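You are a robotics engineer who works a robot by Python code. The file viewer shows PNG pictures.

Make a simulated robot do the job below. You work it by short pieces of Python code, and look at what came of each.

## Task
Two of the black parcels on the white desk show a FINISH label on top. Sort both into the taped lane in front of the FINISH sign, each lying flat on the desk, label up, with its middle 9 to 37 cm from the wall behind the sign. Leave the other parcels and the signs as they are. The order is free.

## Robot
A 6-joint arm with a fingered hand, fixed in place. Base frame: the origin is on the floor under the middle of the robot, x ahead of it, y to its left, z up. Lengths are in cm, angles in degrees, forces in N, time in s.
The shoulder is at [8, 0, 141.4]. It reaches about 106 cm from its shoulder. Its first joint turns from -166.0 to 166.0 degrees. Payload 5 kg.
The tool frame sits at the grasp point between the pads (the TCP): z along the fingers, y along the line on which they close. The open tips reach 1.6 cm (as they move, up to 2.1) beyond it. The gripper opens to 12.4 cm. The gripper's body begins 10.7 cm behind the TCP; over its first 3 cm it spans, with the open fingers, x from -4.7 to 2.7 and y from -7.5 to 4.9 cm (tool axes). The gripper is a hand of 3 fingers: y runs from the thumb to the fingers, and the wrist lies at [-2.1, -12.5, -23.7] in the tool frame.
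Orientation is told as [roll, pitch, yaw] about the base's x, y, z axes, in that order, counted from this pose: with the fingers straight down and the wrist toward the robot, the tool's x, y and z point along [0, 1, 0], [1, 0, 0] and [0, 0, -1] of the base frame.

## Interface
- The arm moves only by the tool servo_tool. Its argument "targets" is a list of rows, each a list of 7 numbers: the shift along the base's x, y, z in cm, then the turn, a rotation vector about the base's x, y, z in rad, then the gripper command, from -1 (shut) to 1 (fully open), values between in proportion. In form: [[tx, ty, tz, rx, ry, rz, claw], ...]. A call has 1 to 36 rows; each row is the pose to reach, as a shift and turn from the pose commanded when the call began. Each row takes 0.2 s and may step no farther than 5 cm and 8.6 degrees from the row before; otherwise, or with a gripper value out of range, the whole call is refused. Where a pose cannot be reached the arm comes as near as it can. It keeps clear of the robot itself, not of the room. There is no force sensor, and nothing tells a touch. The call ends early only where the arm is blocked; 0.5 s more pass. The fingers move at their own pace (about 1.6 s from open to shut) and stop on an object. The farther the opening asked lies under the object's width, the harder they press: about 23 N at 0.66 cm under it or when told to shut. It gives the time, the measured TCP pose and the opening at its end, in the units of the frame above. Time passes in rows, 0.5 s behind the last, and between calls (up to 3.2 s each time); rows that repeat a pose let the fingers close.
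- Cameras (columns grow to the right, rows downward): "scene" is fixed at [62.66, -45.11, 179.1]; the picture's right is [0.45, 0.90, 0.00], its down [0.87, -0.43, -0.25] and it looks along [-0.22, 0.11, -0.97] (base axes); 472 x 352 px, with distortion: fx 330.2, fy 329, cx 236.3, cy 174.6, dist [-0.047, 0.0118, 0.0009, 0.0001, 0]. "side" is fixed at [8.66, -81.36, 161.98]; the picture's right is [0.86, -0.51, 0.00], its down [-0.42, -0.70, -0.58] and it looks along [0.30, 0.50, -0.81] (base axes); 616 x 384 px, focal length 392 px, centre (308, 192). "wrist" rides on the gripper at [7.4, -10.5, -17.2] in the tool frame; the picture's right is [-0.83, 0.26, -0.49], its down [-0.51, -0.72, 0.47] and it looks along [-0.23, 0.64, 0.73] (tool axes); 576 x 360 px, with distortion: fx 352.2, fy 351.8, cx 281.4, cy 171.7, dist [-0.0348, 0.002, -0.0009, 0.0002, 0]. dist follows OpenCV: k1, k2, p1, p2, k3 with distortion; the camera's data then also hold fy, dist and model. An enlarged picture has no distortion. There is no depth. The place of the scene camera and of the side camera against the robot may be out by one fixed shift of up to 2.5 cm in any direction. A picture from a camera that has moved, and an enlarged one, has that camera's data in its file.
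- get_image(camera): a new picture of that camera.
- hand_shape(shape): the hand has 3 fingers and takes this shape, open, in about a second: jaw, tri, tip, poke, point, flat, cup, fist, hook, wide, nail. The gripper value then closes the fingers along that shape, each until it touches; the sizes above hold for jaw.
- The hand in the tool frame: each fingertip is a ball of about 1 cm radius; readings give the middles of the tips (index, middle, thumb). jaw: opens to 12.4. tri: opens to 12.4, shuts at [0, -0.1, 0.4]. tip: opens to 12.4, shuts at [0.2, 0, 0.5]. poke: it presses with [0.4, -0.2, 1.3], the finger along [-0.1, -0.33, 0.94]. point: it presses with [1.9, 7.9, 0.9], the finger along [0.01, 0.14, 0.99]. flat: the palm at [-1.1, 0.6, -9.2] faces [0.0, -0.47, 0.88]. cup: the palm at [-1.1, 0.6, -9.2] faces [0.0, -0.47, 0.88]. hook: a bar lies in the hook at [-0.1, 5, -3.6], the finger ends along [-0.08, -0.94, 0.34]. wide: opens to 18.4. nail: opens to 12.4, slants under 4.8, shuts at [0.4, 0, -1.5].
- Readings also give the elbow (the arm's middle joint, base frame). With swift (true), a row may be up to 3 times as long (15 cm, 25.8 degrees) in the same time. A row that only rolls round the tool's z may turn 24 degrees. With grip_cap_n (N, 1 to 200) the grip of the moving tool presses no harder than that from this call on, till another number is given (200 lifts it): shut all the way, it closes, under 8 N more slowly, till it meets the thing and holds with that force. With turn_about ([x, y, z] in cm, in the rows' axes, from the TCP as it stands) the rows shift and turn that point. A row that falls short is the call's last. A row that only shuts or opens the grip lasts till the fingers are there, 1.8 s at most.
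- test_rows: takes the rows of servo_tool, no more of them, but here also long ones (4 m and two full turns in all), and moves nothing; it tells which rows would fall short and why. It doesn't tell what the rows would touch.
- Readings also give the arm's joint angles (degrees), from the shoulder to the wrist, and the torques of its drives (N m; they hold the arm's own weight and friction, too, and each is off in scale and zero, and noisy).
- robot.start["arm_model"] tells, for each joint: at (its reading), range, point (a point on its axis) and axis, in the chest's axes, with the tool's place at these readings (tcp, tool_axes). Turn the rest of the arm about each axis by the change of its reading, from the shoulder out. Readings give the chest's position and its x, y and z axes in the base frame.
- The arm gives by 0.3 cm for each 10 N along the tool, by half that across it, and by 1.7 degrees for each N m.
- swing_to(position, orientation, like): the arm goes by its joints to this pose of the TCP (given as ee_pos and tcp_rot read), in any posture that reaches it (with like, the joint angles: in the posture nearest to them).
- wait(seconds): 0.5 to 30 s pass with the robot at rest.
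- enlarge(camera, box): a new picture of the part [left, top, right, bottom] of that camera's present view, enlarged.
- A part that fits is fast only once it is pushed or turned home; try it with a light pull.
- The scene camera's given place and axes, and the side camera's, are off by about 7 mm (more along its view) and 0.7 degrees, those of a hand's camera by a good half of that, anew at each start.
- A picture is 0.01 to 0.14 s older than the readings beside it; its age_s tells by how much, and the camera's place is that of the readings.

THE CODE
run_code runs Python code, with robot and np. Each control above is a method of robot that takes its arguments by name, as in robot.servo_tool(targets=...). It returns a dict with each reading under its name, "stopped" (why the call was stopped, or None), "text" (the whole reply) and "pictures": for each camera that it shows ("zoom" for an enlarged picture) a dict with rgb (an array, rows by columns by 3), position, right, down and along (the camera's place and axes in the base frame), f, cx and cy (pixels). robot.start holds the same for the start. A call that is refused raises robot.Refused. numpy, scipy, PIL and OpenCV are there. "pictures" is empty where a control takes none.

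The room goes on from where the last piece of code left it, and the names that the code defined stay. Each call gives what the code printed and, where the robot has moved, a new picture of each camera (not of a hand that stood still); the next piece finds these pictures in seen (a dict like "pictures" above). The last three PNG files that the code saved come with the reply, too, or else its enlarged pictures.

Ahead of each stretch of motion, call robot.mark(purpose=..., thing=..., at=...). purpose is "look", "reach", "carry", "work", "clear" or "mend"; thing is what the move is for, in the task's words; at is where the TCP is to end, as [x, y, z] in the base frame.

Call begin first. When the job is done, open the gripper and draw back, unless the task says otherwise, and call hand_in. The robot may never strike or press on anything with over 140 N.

Request:
begin()

```text
The code runs in /workdir/runs/start0.
t: 0.0
ee_pos: [53.21, -6.99, 92.18]
tcp_rot: [0.0, 0.1, 0.1]
grip_width: 12.36
shape: jaw
fingertips: [[0.9, 7.09, 0.41], [-1.56, 7.17, 0.5], [-0.01, -7.19, 0.18]]
joint angles: [15.7, -4.2, 0.0, 126.6, 9.4, -86.5, -13.2]
joint torques: [-0.34, 10.84, -0.13, 11.54, 0.51, 1.73, 0.04]
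elbow: [8.63, -0.07, 99.56]
chest position: [-0.04, 0.07, 141.33]
chest axes: [[1.0, 0.0, 0.0], [0.0, 1.0, 0.0], [0.0, 0.0, 1.0]]
at 0 s; pictures: scene, wrist, side
```

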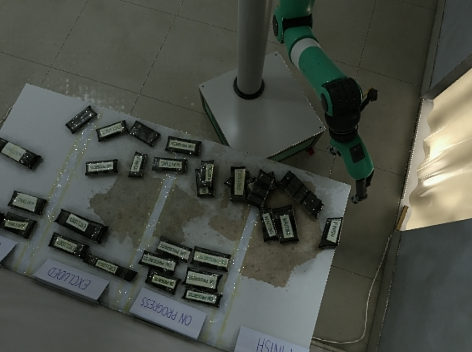

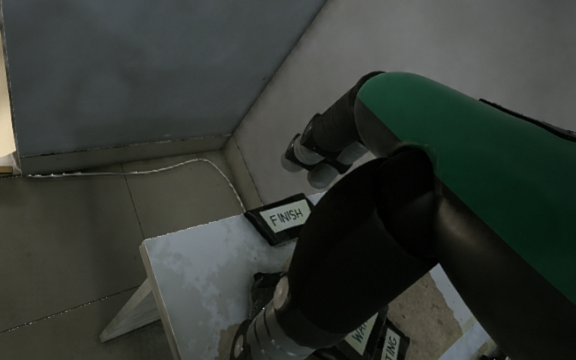

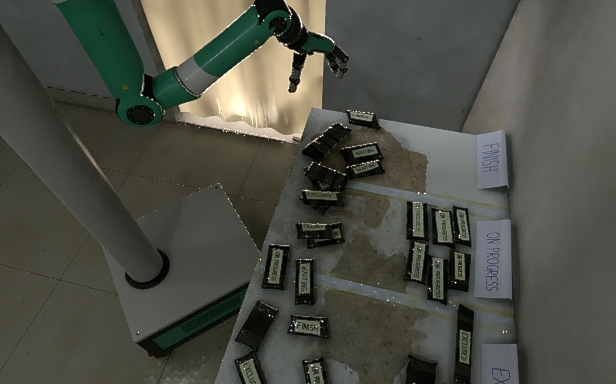

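```python
import numpy as np, cv2
from PIL import Image
print(robot.start.keys())
for k,v in robot.start['pictures'].items():
    print(k,{a:b for a,b in v.items() if a!='rgb'})
print(robot.start['arm_model'])
print(robot.start['text'])
r=robot.enlarge(camera='scene',box=[50,95,210,215])
r2=robot.enlarge(camera='scene',box=[190,150,350,270])
r3=robot.enlarge(camera='side',box=[220,230,420,384])
print(r['pictures']['zoom']['rgb'].shape,{a:b for a,b in r['pictures']['zoom'].items() if a!='rgb'})
```

```text
dict_keys(['stopped', 'text', 't', 'ee_pos', 'tcp_rot', 'grip_width', 'shape', 'fingertips', 'joint angles', 'joint torques', 'elbow', 'chest position', 'chest axes', 'pictures', 'arm_model'])
scene {'position': array([ 62.66, -45.11, 179.1 ]), 'right': array([0.4454, 0.8953, 0.    ]), 'down': array([ 0.8668, -0.4312, -0.2503]), 'along': array([-0.2241,  0.1115, -0.9682]), 'f': 330.2, 'cx': 236.3, 'cy': 174.6, 'fy': 329.0, 'dist': array([-0.047 ,  0.0118,  0.0009,  0.0001,  0.    ]), 'model': 'radial', 'age_s': 0.102}
wrist {'position': array([ 42.85,   0.31, 109.69]), 'right': array([ 0.2618, -0.8301,  0.4923]), 'down': array([-0.7219, -0.5071, -0.471 ]), 'along': array([ 0.6406, -0.2321, -0.732 ]), 'f': 352.2, 'cx': 281.4, 'cy': 171.7, 'fy': 351.8, 'dist': array([-0.0348,  0.002 , -0.0009,  0.0002,  0.    ]), 'model': 'radial', 'age_s': 0.038}
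side {'position': array([  8.66, -81.36, 161.98]), 'right': array([ 0.8578, -0.5141,  0.    ]), 'down': array([-0.4179, -0.6973, -0.5824]), 'along': array([ 0.2994,  0.4995, -0.8129]), 'f': 391.7, 'cx': 308.0, 'cy': 192.0, 'age_s': 0.102}
{'at': [15.68, -4.23, 0.0, 126.62, 9.38, -86.47, -13.22], 'range': [[-164.0, 164.0], [-66.0, 124.0], [0.0, 0.0], [2.0, 147.0], [-164.0, 164.0], [-115.0, 55.0], [-172.0, 172.0]], 'point': [[8.0, 0.0, 10.69], [8.0, 0.0, 0.02], [7.12, 0.25, -12.4], [8.85, -0.24, -41.66], [20.47, -3.5, -38.7], [40.82, -9.21, -25.3], [45.03, -9.21, -30.89]], 'axis': [[0.0, 0.0, -1.0], [-0.2703, -0.9628, 0.0], [0.0, 0.0, 0.0], [-0.2703, -0.9628, 0.0], [0.813, -0.2283, 0.5356], [-0.1826, -0.9735, -0.1376], [0.6018, 0.0, -0.7987]], 'slides': [False, False, False, False, False, False, False], 'tcp': [53.3, -7.08, -49.04], 'tool_axes': [[-0.0001, 1.0, -0.0001], [1.0, 0.0001, -0.0001], [-0.0001, -0.0001, -1.0]]}
t: 0.0
ee_pos: [53.21, -6.99, 92.18]
tcp_rot: [0.0, 0.1, 0.1]
grip_width: 12.36
shape: jaw
fingertips: [[0.9, 7.09, 0.41], [-1.56, 7.17, 0.5], [-0.01, -7.19, 0.18]]
joint angles: [15.7, -4.2, 0.0, 126.6, 9.4, -86.5, -13.2]
joint torques: [-0.34, 10.84, -0.13, 11.54, 0.51, 1.73, 0.04]
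elbow: [8.63, -0.07, 99.56]
chest position: [-0.04, 0.07, 141.33]
chest axes: [[1.0, 0.0, 0.0], [0.0, 1.0, 0.0], [0.0, 0.0, 1.0]]
(351, 472, 3) {'position': array([ 62.66, -45.11, 179.1 ]), 'right': array([0.4454, 0.8953, 0.    ]), 'down': array([ 0.8668, -0.4312, -0.2503]), 'along': array([-0.2241,  0.1115, -0.9682]), 'f': 945.9, 'cx': 545.1, 'cy': 233.1, 'age_s': 0.102}
at 0 s; pictures: 002_zoom.png, 003_zoom.png, 004_zoom.png
```

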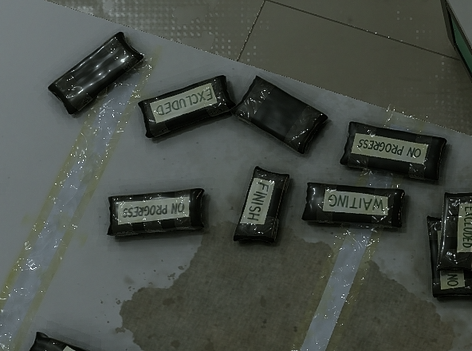

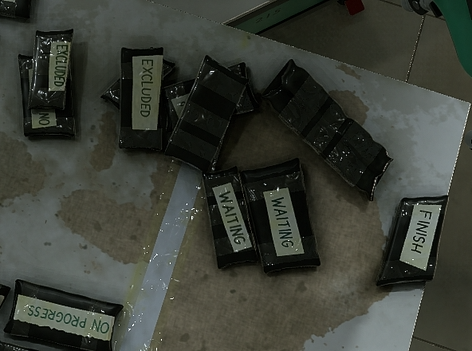

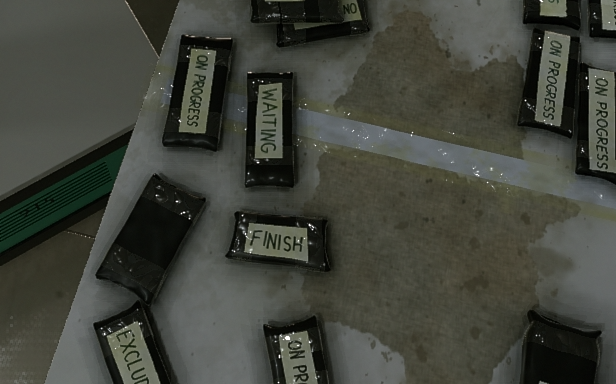

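```python
def zoom(cam,box,name=None,gain=1.0,scale=2):
    r=robot.enlarge(camera=cam,box=box)
    p=r['pictures']['zoom']
    if name:
        im=np.clip(255*(p['rgb']/255.)**0.65*gain,0,255).astype(np.uint8)
        im=cv2.resize(im,None,fx=scale,fy=scale,interpolation=cv2.INTER_CUBIC)
        Image.fromarray(im).save(name)
    p=dict(p); p['scale']=scale
    return p
def ray(p,u,v,scaled=True):
    s=p.get('scale',1) if scaled else 1
    if s!=1:
        u=(u+0.5)/s-0.5; v=(v+0.5)/s-0.5
    if 'dist' in p and p['dist'] is not None:
        K=np.array([[p['f'],0,p['cx']],[0,p.get('fy',p['f']),p['cy']],[0,0,1]])
        x,y=cv2.undistortPoints(np.array([[[u,v]]],float),K,np.array(p['dist']))[0,0]
    else:
        x=(u-p['cx'])/p['f']; y=(v-p['cy'])/p.get('fy',p['f'])
    d=np.array(p['along'])+x*np.array(p['right'])+y*np.array(p['down'])
    return np.array(p['position'],float),d/np.linalg.norm(d)
def onz(p,u,v,z):
    o,d=ray(p,u,v); return o+d*(z-o[2])/d[2]
def tri(*obs):
    A=np.zeros((3,3));b=np.zeros(3);rs=[]
    for p,u,v in obs:
        o,d=ray(p,u,v);M=np.eye(3)-np.outer(d,d);A+=M;b+=M@o;rs.append((o,M))
    X=np.linalg.solve(A,b)
    return X,[round(float(np.linalg.norm(M@(X-o))),2) for o,M in rs]
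def proj(p,X):
    X=np.array(X,float)-p['position']
    x=X@p['right']/(X@p['along']);y=X@p['down']/(X@p['along'])
    if 'dist' in p and p['dist'] is not None:
        k1,k2,p1,p2,k3=p['dist'];r2=x*x+y*y;f=1+k1*r2+k2*r2*r2+k3*r2**3
        x,y=x*f+2*p1*x*y+p2*(r2+2*x*x),y*f+p1*(r2+2*y*y)+2*p2*x*y
    u=p['f']*x+p['cx'];v=p.get('fy',p['f'])*y+p['cy']
    s=p.get('scale',1)
    return np.array([(u+.5)*s-.5,(v+.5)*s-.5])
np.set_printoptions(precision=2,suppress=True)
S0=robot.start['pictures']
zA_s=zoom('scene',[290,190,370,260],'a.png')
zA_d=zoom('side',[300,85,410,155],'b.png')
zA_w=zoom('wrist',[200,160,360,280],'c.png')
```

```text
at 0 s; pictures: a.png, b.png, c.png
```

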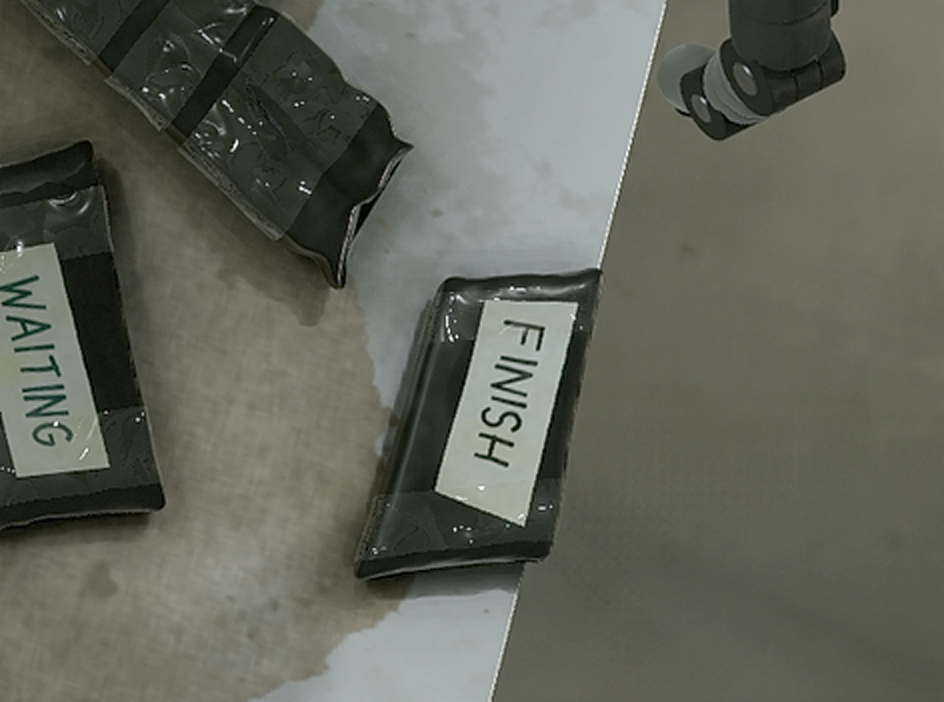

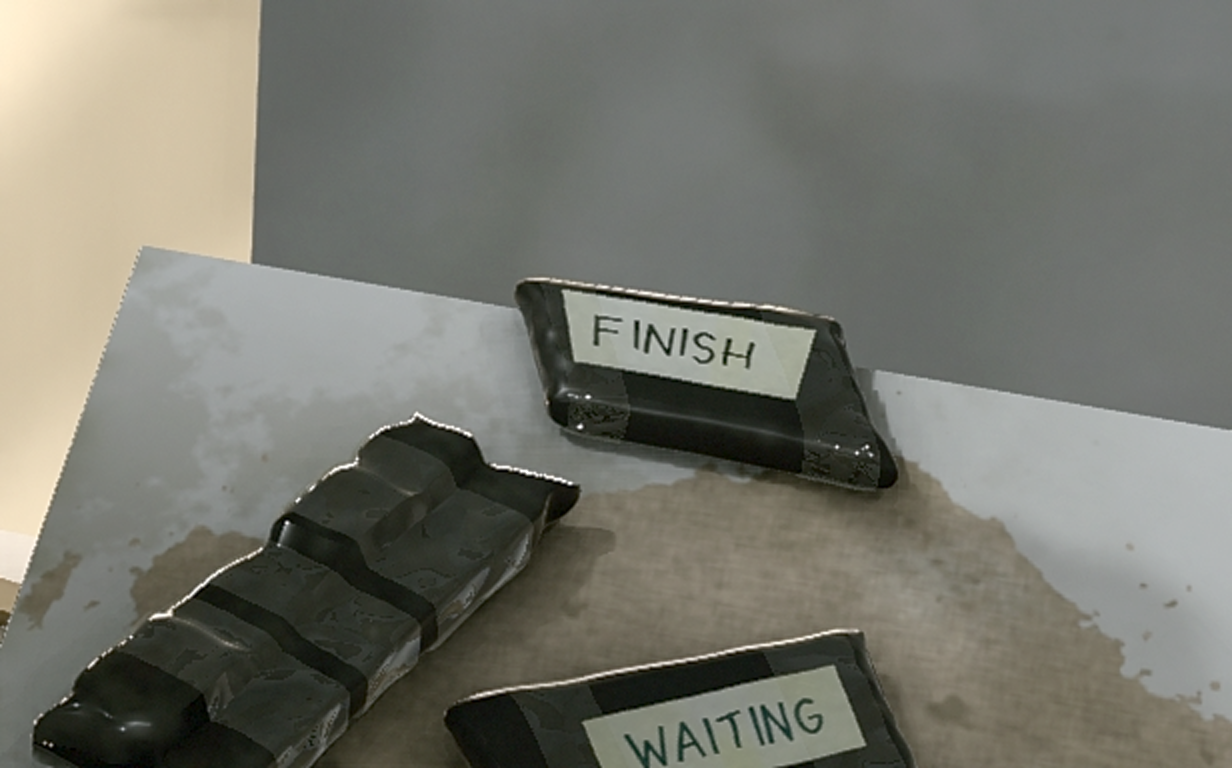

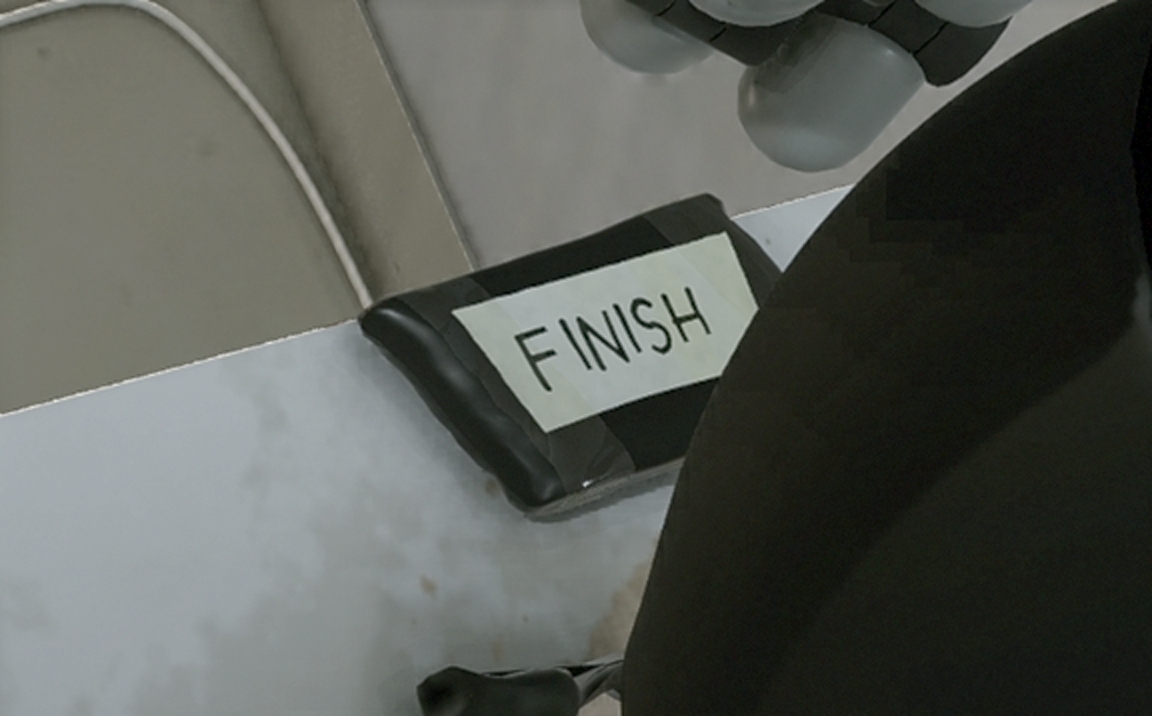

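```python
LA={'tl':((577,302),(562,290),(452,311)),'bl':((484,301),(576,362),(547,432)),'tr':((524,526),(815,329),(726,233)),'br':((436,491),(797,399),None)}
for k,(a,b,c) in LA.items():
    print(k,'s+d',*tri((zA_s,*a),(zA_d,*b)))
    if c:
        print(k,'s+w',*tri((zA_s,*a),(zA_w,*c)))
        print(k,'d+w',*tri((zA_d,*b),(zA_w,*c)))
zB_s=zoom('scene',[100,130,180,190],'a.png')
zB_d=zoom('side',[255,290,365,360],'b.png')
zL=zoom('scene',[180,200,380,352],'c.png')
```

```text
tl s+d [ 66.25 -11.09  78.66] [0.42, 0.42]
tl s+w [66.58 -9.99 73.98] [0.15, 0.15]
tl d+w [66.05 -9.51 76.67] [1.14, 1.14]
bl s+d [ 64.95 -13.64  78.66] [0.42, 0.42]
bl s+w [ 65.14 -12.75  74.11] [0.24, 0.24]
bl d+w [ 64.64 -12.17  76.77] [1.16, 1.16]
tr s+d [ 71.34 -16.04  78.74] [0.42, 0.42]
tr s+w [ 71.84 -15.3   74.46] [0.18, 0.18]
tr d+w [ 71.26 -14.65  76.72] [1.11, 1.11]
br s+d [ 69.29 -17.92  78.7 ] [0.37, 0.37]
at 0 s; pictures: a.png, b.png, c.png
```

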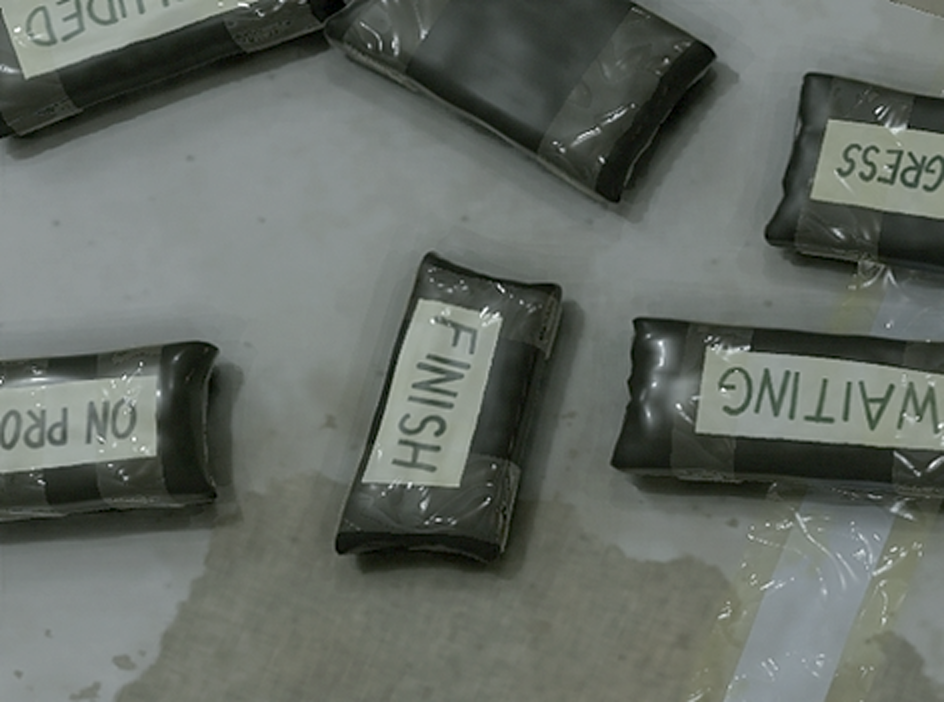

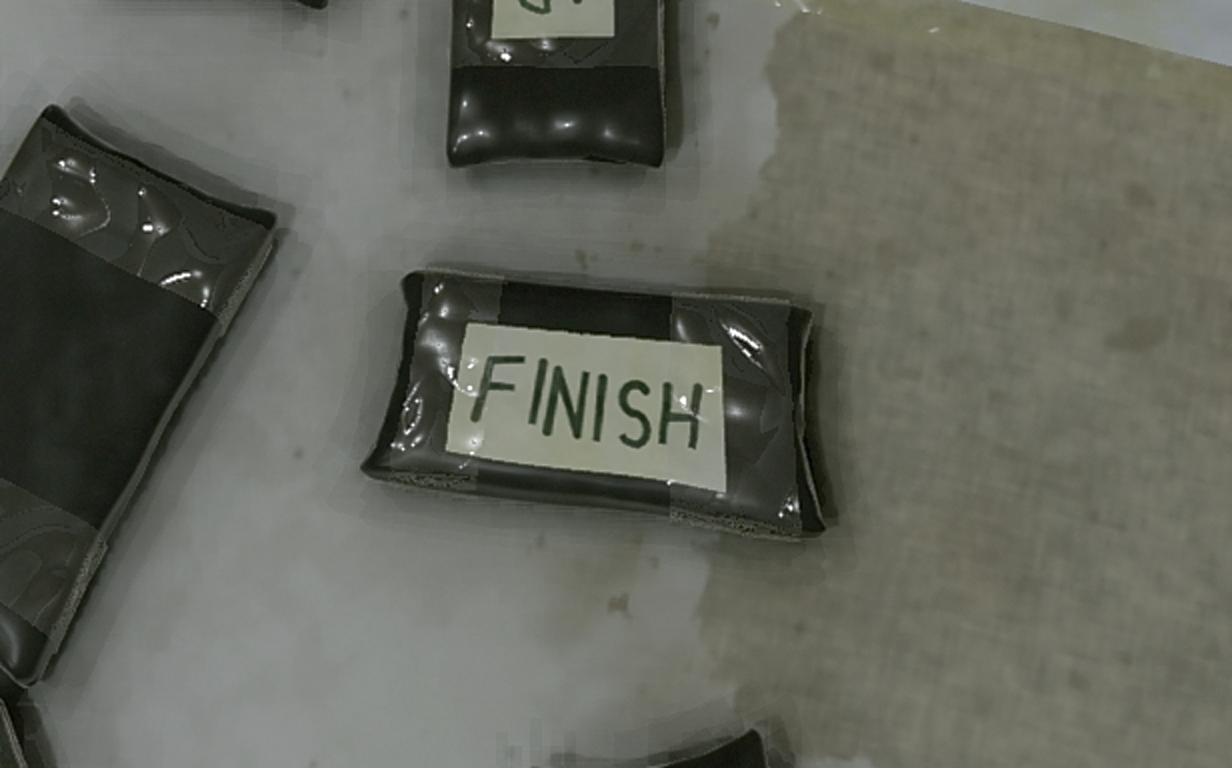

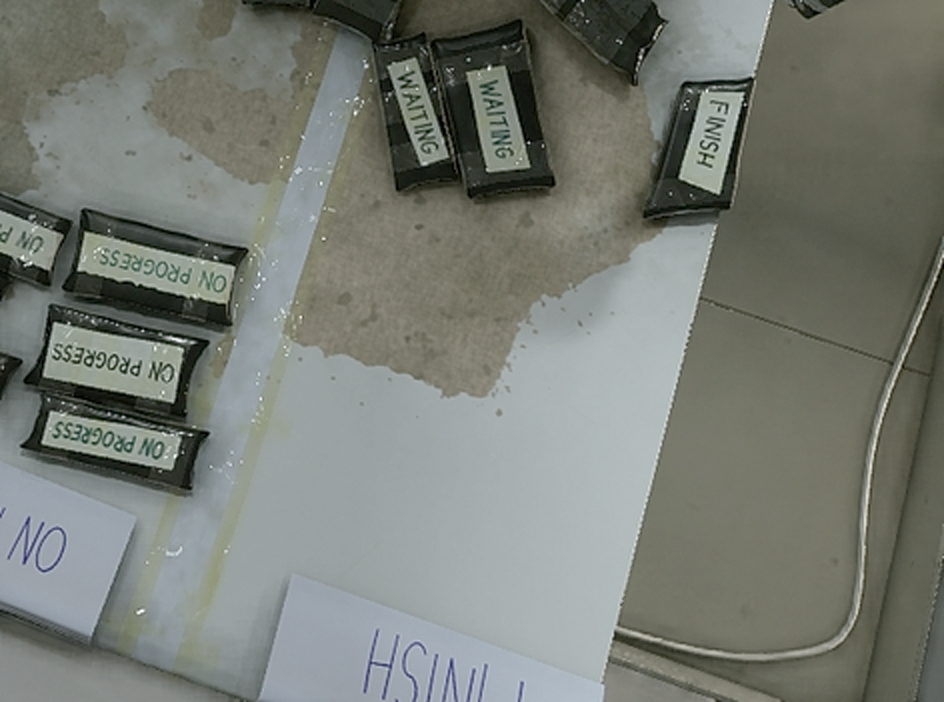

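```python
from scipy.spatial.transform import Rotation as Rot
R0=np.array([[0,1,0],[1,0,0],[0,0,-1]],float).T
def toolR(rpy): return Rot.from_euler('xyz',rpy,degrees=True).as_matrix()@R0
def tips(r): return np.array(r['ee_pos'])+np.array(r['fingertips'])@toolR(r['tcp_rot']).T
T0=tips(robot.start);print(T0)
zF_s=zoom('scene',[320,150,400,210],'a.png')
zF_d=zoom('side',[270,30,380,100],'b.png')
zF_w=zoom('wrist',[240,90,400,200],'c.png')
for p in (zF_s,zF_d,zF_w): print([proj(p,t) for t in T0])
```

```text
[[60.3  -6.08 91.76]
 [60.38 -8.54 91.67]
 [46.02 -7.01 92.01]]
[array([476.27, 415.68]), array([387.24, 465.29]), array([134.91, -84.74])]
[array([648.09, 483.47]), array([703.05, 538.35]), array([177.64, 686.9 ])]
[array([416.9 , 451.97]), array([588.51, 559.98]), array([  79.13, 1867.01])]
at 0 s; pictures: a.png, b.png, c.png
```

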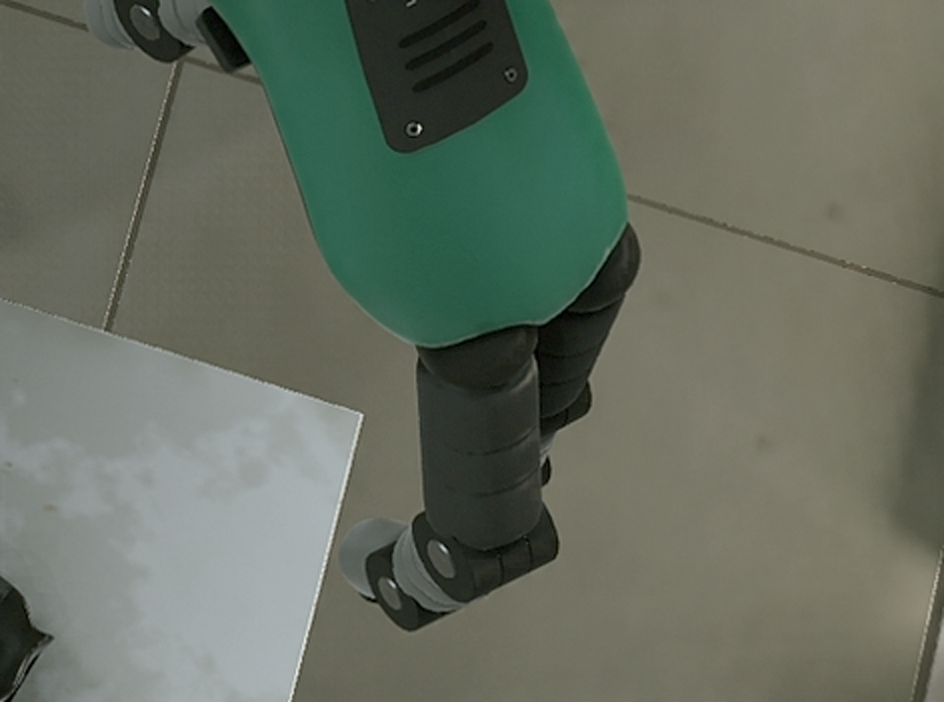

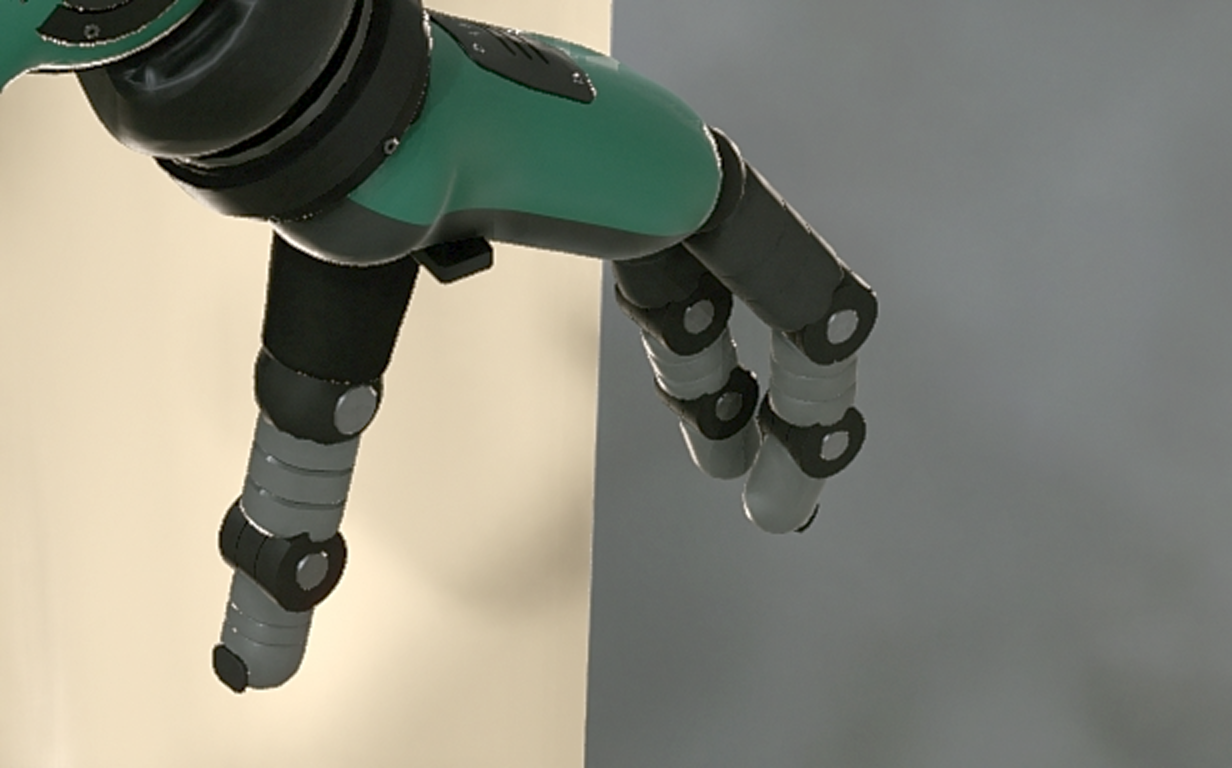

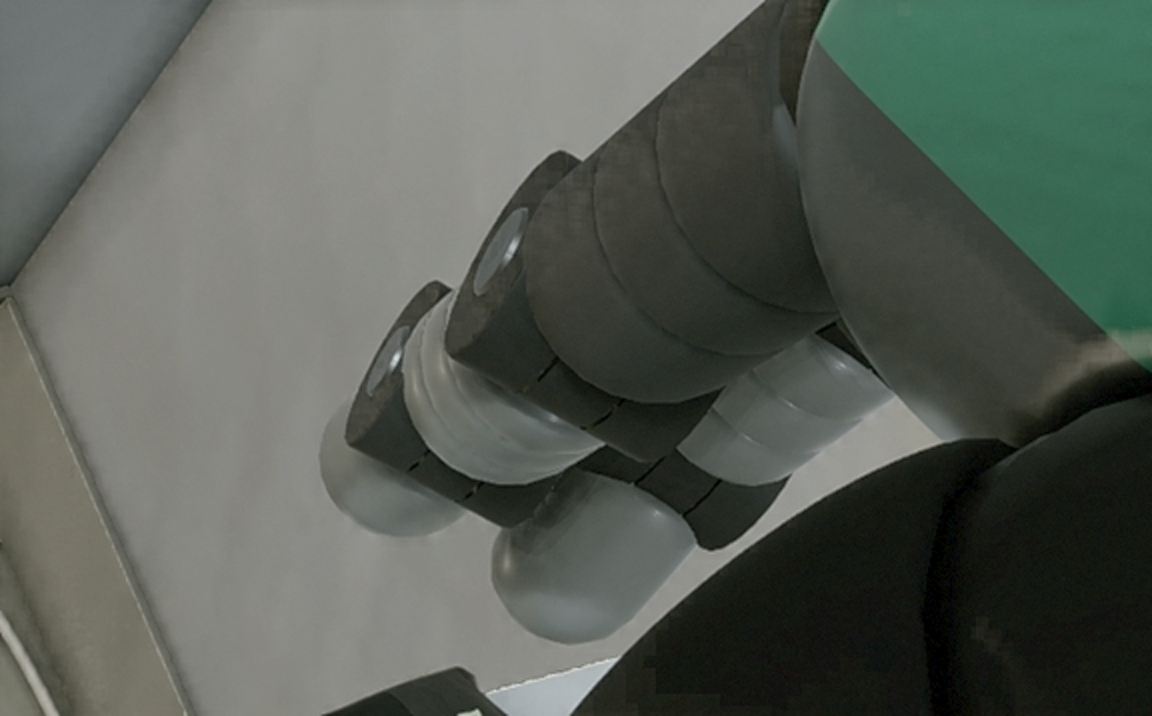

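```python
zW2=zoom('wrist',[60,160,300,360],'a.png')
zD2=zoom('side',[380,110,560,310],'b.png')
zD3=zoom('side',[380,270,560,384],'c.png')
```

```text
at 0 s; pictures: a.png, b.png, c.png
```

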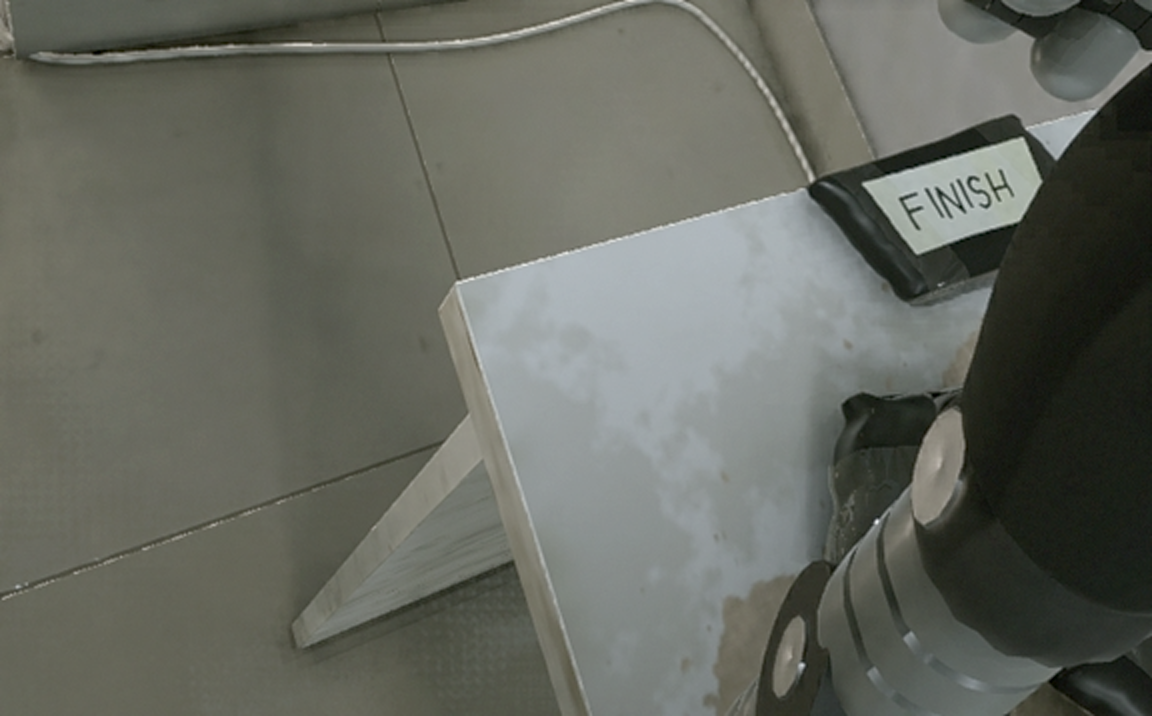

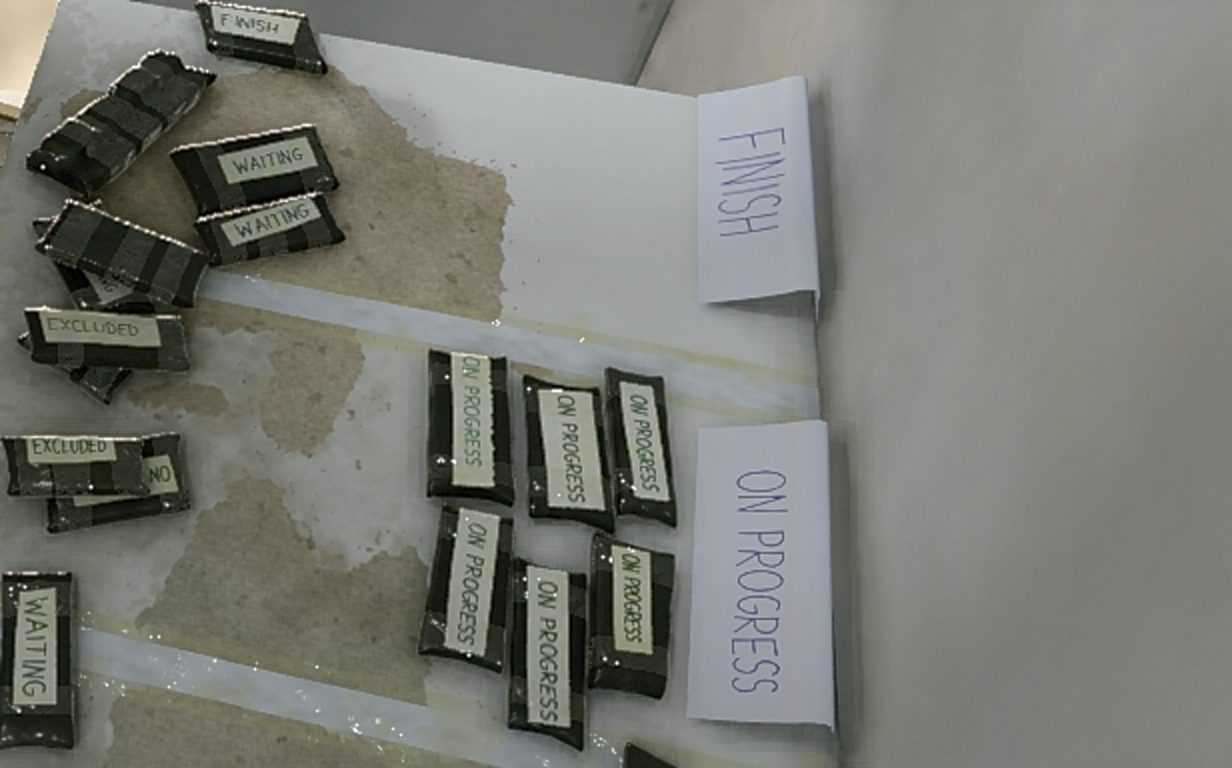

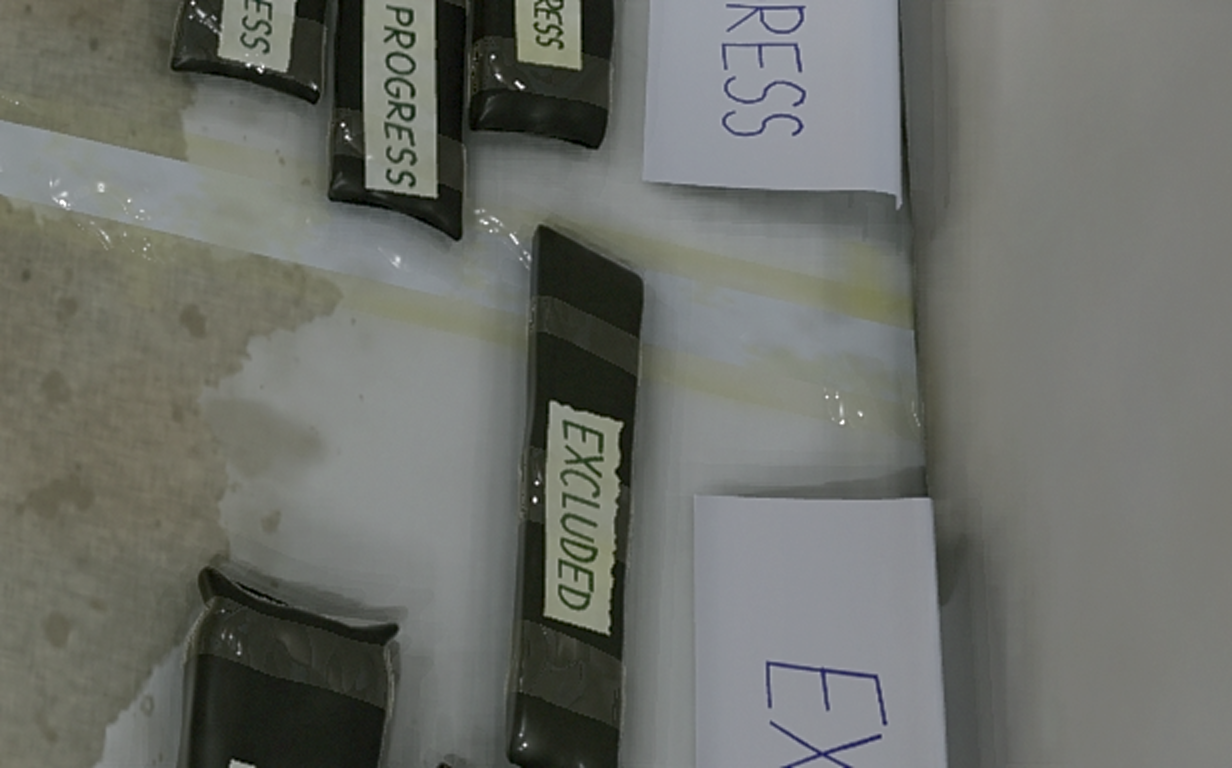

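```python
from scipy.optimize import least_squares
for p in (zA_s,zB_s,zF_s,zL): p['cam']='scene'
for p in (zA_d,zB_d,zF_d,zD2,zD3): p['cam']='side'
for p in (zA_w,zF_w,zW2): p['cam']='wrist'
_zoom=zoom
def zoom(cam,box,name=None,gain=1.0,scale=2):
    p=_zoom(cam,box,name,gain,scale);p['cam']=cam;return p
PT={ # name:(kind,obs)
'Atl':('A',[(zA_s,577,302),(zA_d,562,290),(zA_w,452,311)]),
'Abl':('A',[(zA_s,484,301),(zA_d,576,362),(zA_w,547,432)]),
'Atr':('A',[(zA_s,524,526),(zA_d,815,329),(zA_w,726,233)]),
'Abr':('A',[(zA_s,436,491),(zA_d,797,399)]),
'Btl':('B',[(zB_s,503,317),(zB_d,467,322)]),
'Bbl':('B',[(zB_s,419,298),(zB_d,446,452)]),
'Btr':('B',[(zB_s,459,487),(zB_d,722,346)]),
'Bbr':('B',[(zB_s,362,482),(zB_d,726,491)]),
'corner':('desk',[(zF_s,363,413),(zA_d,142,246),(zW2,457,283)]),
'dot1':('desk',[(zA_s,437,213),(zA_d,266,457),(zA_w,428,584)]),
'dot2':('desk',[(zL,499,412),(zD2,514,165)]),
'dot3':('desk',[(zB_s,321,420),(zB_d,617,603)]),
'sg1':('free',[(zL,291,573),(zD2,700,302)]),
'sg2':('free',[(zL,136,516),(zD2,699,427)]),
}
KN=[(T0[1],zF_s,378,558),(T0[0],zF_d,720,440),(T0[1],zF_d,780,497),(T0[2],zF_d,265,650),(T0[0],zF_w,398,457),(T0[1],zF_w,570,563)]
CAL=np.zeros(21)
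def corr(p,c=None):
    c=CAL if c is None else c
    q=dict(p);i={'scene':3,'side':9,'wrist':15}[p['cam']]
    M=np.array([p['right'],p['down'],p['along']]).T
    dR=Rot.from_rotvec(np.radians(c[i+3:i+6])).as_matrix()
    M2=M@dR
    q['position']=p['position']+M@c[i:i+3]+(c[:3] if p['cam']!='wrist' else 0)
    q['right'],q['down'],q['along']=M2.T
    return q
def angres(q,X,u,v):
    o,d=ray(q,u,v);w=X-o;n=np.linalg.norm(w);e=w/n-d
    return np.array([e@q['right'],e@q['down']]),n
def solve():
    global CAL,XS,ZD
    names=list(PT)
    X0=np.concatenate([tri(*PT[n][1])[0] for n in names])
    def res(x):
        c=x[:21];zd=x[21];X=x[22:].reshape(-1,3);r=[c[:3]/1.3]
        for i,s in ((3,1),(9,1),(15,.6)):
            r.append(c[i:i+3]/(np.array([.4,.4,.7])*s));r.append(c[i+3:i+6]/(.45*s))
        for n,Xi in zip(names,X):
            for p,u,v in PT[n][1]:
                e,d=angres(corr(p,c),Xi,u,v); r.append(e/0.0008)
            if PT[n][0]=='desk': r.append([(Xi[2]-zd)/0.05])
            if PT[n][0]=='floor': r.append([(Xi[2])/0.05])
        for Xi,p,u,v in KN:
            e,d=angres(corr(p,c),Xi,u,v); r.append(e*d/0.12)
        return np.concatenate(r)
    s=least_squares(res,np.concatenate([CAL,[75],X0]))
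    CAL=s.x[:21];ZD=s.x[21];XS=dict(zip(names,s.x[22:].reshape(-1,3)))
    cov=np.linalg.inv(s.jac.T@s.jac);sd=np.sqrt(np.diag(cov))
    print('cost',s.cost,'n',len(s.fun),'max',np.abs(s.fun).max());print(CAL);print('desk',ZD,sd[21])
    for i,n in enumerate(names): print(n,XS[n],sd[22+3*i:25+3*i])
solve()
```

```text
cost 1178.2721285103248 n 103 max 39.62196662475155
[-1.41 -1.65 -0.62 -0.32  0.4  -1.1   1.26  1.26 -1.25 -0.54  0.12  0.9
  0.64 -0.32 -0.42 -0.03  0.07 -1.2   0.08 -0.08  0.82]
desk 75.76680191928295 0.19441011724756307
Atl [64.44 -9.11 76.76] [0.12 0.09 0.19]
Abl [ 63.07 -11.79  76.73] [0.11 0.09 0.19]
Atr [ 69.6  -14.29  76.9 ] [0.15 0.11 0.2 ]
Abr [ 67.59 -16.5   77.7 ] [0.15 0.16 0.27]
Btl [ 18.7  -57.5   77.67] [0.34 0.41 0.29]
Bbl [ 17.16 -59.43  77.58] [0.35 0.42 0.3 ]
Btr [ 22.75 -60.37  77.53] [0.32 0.42 0.28]
Bbr [ 21.42 -62.73  77.4 ] [0.33 0.44 0.29]
corner [55.84  0.55 75.63] [0.11 0.13 0.2 ]
dot1 [ 59.01 -10.6   75.86] [0.1  0.09 0.19]
dot2 [ 75.68 -34.23  75.77] [0.22 0.23 0.2 ]
dot3 [ 18.74 -63.19  75.8 ] [0.35 0.44 0.2 ]
sg1 [ 78.44 -50.85  75.82] [0.26 0.35 0.31]
sg2 [ 71.03 -58.39  75.65] [0.25 0.4  0.29]
at 0 s; pictures: none, as the robot has not moved
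```

```python
def report():
    for n in PT:
        print(n,[ (p['cam'],np.round(proj(corr(p),XS[n])-[u,v],0).tolist()) for p,u,v in PT[n][1]])
    for X,p,u,v in KN: print(p['cam'],proj(corr(p),X)-[u,v])
report()
d1=PT.pop('dot1');d3=PT.pop('dot3')
CAL=np.zeros(21);solve();report()
```

```text
Atl [('scene', [-1.0, 6.0]), ('side', [-23.0, 11.0]), ('wrist', [2.0, -3.0])]
Abl [('scene', [-3.0, 4.0]), ('side', [-24.0, 14.0]), ('wrist', [2.0, -4.0])]
Atr [('scene', [-6.0, 2.0]), ('side', [-20.0, 14.0]), ('wrist', [1.0, -4.0])]
Abr [('scene', [-4.0, 7.0]), ('side', [-10.0, -5.0])]
Btl [('scene', [-1.0, 2.0]), ('side', [-1.0, -1.0])]
Bbl [('scene', [-1.0, 2.0]), ('side', [-1.0, -1.0])]
Btr [('scene', [-0.0, 1.0]), ('side', [-0.0, -0.0])]
Bbr [('scene', [0.0, -0.0]), ('side', [0.0, 0.0])]
corner [('scene', [5.0, -2.0]), ('side', [-36.0, -9.0]), ('wrist', [5.0, -2.0])]
dot1 [('scene', [5.0, -33.0]), ('side', [139.0, -33.0]), ('wrist', [-12.0, 14.0])]
dot2 [('scene', [-1.0, 2.0]), ('side', [-2.0, -0.0])]
dot3 [('scene', [8.0, 2.0]), ('side', [-0.0, 8.0])]
sg1 [('scene', [-0.0, 1.0]), ('side', [-1.0, -0.0])]
sg2 [('scene', [-0.0, 0.0]), ('side', [-0.0, -0.0])]
scene [ 8.16 17.37]
side [-3.96  9.51]
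side [-9.05  6.5 ]
side [-18.37  -4.87]
wrist [19.12 -5.67]
wrist [ 12.84 -10.62]
cost 4.372874925858956 n 91 max 1.3203287466342923
[-1.72  0.52  0.02  0.2  -0.08 -0.04  0.24  0.23 -0.01 -0.08  0.21 -0.33
 -0.3  -0.14  0.21  0.15 -0.04 -0.04 -0.    0.06  0.06]
desk 75.00971761370664 0.23520462081649685
Atl [64.74 -9.43 76.79] [0.12 0.09 0.2 ]
Abl [ 63.39 -12.06  76.81] [0.12 0.1  0.2 ]
Atr [ 69.88 -14.52  76.86] [0.15 0.11 0.21]
Abr [ 67.8  -16.41  76.8 ] [0.16 0.16 0.29]
Btl [ 17.97 -56.78  76.61] [0.34 0.42 0.42]
Bbl [ 16.36 -58.71  76.5 ] [0.36 0.43 0.44]
Btr [ 22.04 -59.78  76.61] [0.33 0.43 0.41]
Bbr [ 20.65 -62.16  76.48] [0.34 0.45 0.43]
corner [56.46  0.01 75.01] [0.11 0.13 0.23]
dot2 [ 75.7  -34.34  75.01] [0.22 0.24 0.24]
sg1 [ 78.28 -51.1   75.22] [0.26 0.36 0.32]
sg2 [ 70.73 -58.59  75.16] [0.25 0.41 0.33]
Atl [('scene', [1.0, 0.0]), ('side', [1.0, -1.0]), ('wrist', [0.0, 0.0])]
Abl [('scene', [0.0, -0.0]), ('side', [1.0, -0.0]), ('wrist', [0.0, 0.0])]
Atr [('scene', [-1.0, -1.0]), ('side', [1.0, -0.0]), ('wrist', [-0.0, -0.0])]
Abr [('scene', [-0.0, 1.0]), ('side', [-1.0, -1.0])]
Btl [('scene', [0.0, -0.0]), ('side', [1.0, 0.0])]
Bbl [('scene', [0.0, 0.0]), ('side', [0.0, 0.0])]
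Btr [('scene', [0.0, 0.0]), ('side', [0.0, 0.0])]
Bbr [('scene', [0.0, -0.0]), ('side', [0.0, 0.0])]
corner [('scene', [-2.0, -1.0]), ('side', [0.0, -1.0]), ('wrist', [0.0, -0.0])]
dot2 [('scene', [0.0, 0.0]), ('side', [-0.0, 0.0])]
sg1 [('scene', [0.0, -0.0]), ('side', [0.0, 0.0])]
sg2 [('scene', [0.0, -0.0]), ('side', [0.0, 0.0])]
scene [2.22 0.8 ]
side [3.97 3.35]
side [-0.37  0.72]
side [-5.54 -2.4 ]
wrist [ 3.11 -1.47]
wrist [2.93 0.13]
at 0 s; pictures: none, as the robot has not moved
```

```python
def projN(p,X):
    X=X-p['position']
    dz=X@p['along'];x=X@p['right']/dz;y=X@p['down']/dz
    if 'dist' in p and p['dist'] is not None:
        k1,k2,p1,p2,k3=p['dist'];r2=x*x+y*y;f=1+k1*r2+k2*r2*r2+k3*r2**3
        x,y=x*f+2*p1*x*y+p2*(r2+2*x*x),y*f+p1*(r2+2*y*y)+2*p2*x*y
    return p['f']*x+p['cx'],p.get('fy',p['f'])*y+p['cy']
def ortho(p,x0,x1,y0,y1,z,ppc,name=None,grid=5):
    q=corr(p)
    xs=np.arange(x0,x1,1/ppc);ys=np.arange(y1,y0,-1/ppc)
    X,Y=np.meshgrid(xs,ys);P=np.stack([X,Y,np.full_like(X,z)],-1)
    u,v=projN(q,P)
    im=cv2.remap(p['rgb'],u.astype(np.float32),v.astype(np.float32),cv2.INTER_CUBIC)
    im=np.clip(255*(im/255.)**0.6,0,255).astype(np.uint8)
    ov=im.copy()
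    for x in np.arange(np.ceil(x0/grid)*grid,x1,grid):
        c=int(round((x-x0)*ppc));cv2.line(ov,(c,0),(c,im.shape[0]),(255,255,0),1)
    for y in np.arange(np.ceil(y0/grid)*grid,y1,grid):
        c=int(round((y1-y)*ppc));cv2.line(ov,(0,c),(im.shape[1],c),(255,255,0),1)
    im=cv2.addWeighted(im,.75,ov,.25,0)
    for x in np.arange(np.ceil(x0/grid)*grid,x1,grid):
        cv2.putText(im,'%g'%x,(int((x-x0)*ppc)+2,12),0,.4,(255,60,60),1)
    for y in np.arange(np.ceil(y0/grid)*grid,y1,grid):
        cv2.putText(im,'%g'%y,(2,int((y1-y)*ppc)-2),0,.4,(255,60,60),1)
    if name: Image.fromarray(im).save(name)
    return im
zAll=zoom('scene',[90,110,380,352])
ortho(zAll,0,110,-85,10,75,10,'a.png');
ortho(zA_s,55,80,-25,0,76.3,36,'b.png',grid=1);
ortho(zB_s,7,32,-72,-47,76.1,36,'c.png',grid=1);
# wall line from the desk's far edge
for p,u,v in [(zL,100,645),(zL,180,672),(zL,255,698),(zD2,817,330),(zD2,820,415),(zD3,914,330),(zD3,924,470)]:
    print(onz(corr(p),u,v,75))
print('desk side edge')
for p,u,v in [(zF_s,363,413),(zL,718,220),(zL,604,683),(zD2,695,97)]:
    print(onz(corr(p),u,v,75))
print('tape')
for p,u,v in [(zL,365,110),(zL,205,650),(zD2,500,318),(zD2,810,370)]:
    print(onz(corr(p),u,v,75))
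```

```text
[ 76.66 -63.93  75.  ]
[ 80.35 -60.04  75.  ]
[ 83.82 -56.44  75.  ]
[ 83.72 -57.05  75.  ]
[ 78.53 -62.08  75.  ]
[ 59.5  -81.13  75.  ]
[ 56.32 -84.41  75.  ]
desk side edge
[56.5   0.04 75.  ]
[ 71.48 -14.93  75.  ]
[ 92.97 -36.21  75.  ]
[ 92.68 -36.29  75.  ]
tape
[ 54.04 -33.13  75.  ]
[ 79.91 -58.06  75.  ]
[ 65.36 -44.72  75.  ]
[ 80.73 -59.17  75.  ]
at 0 s; pictures: a.png, b.png, c.png
```

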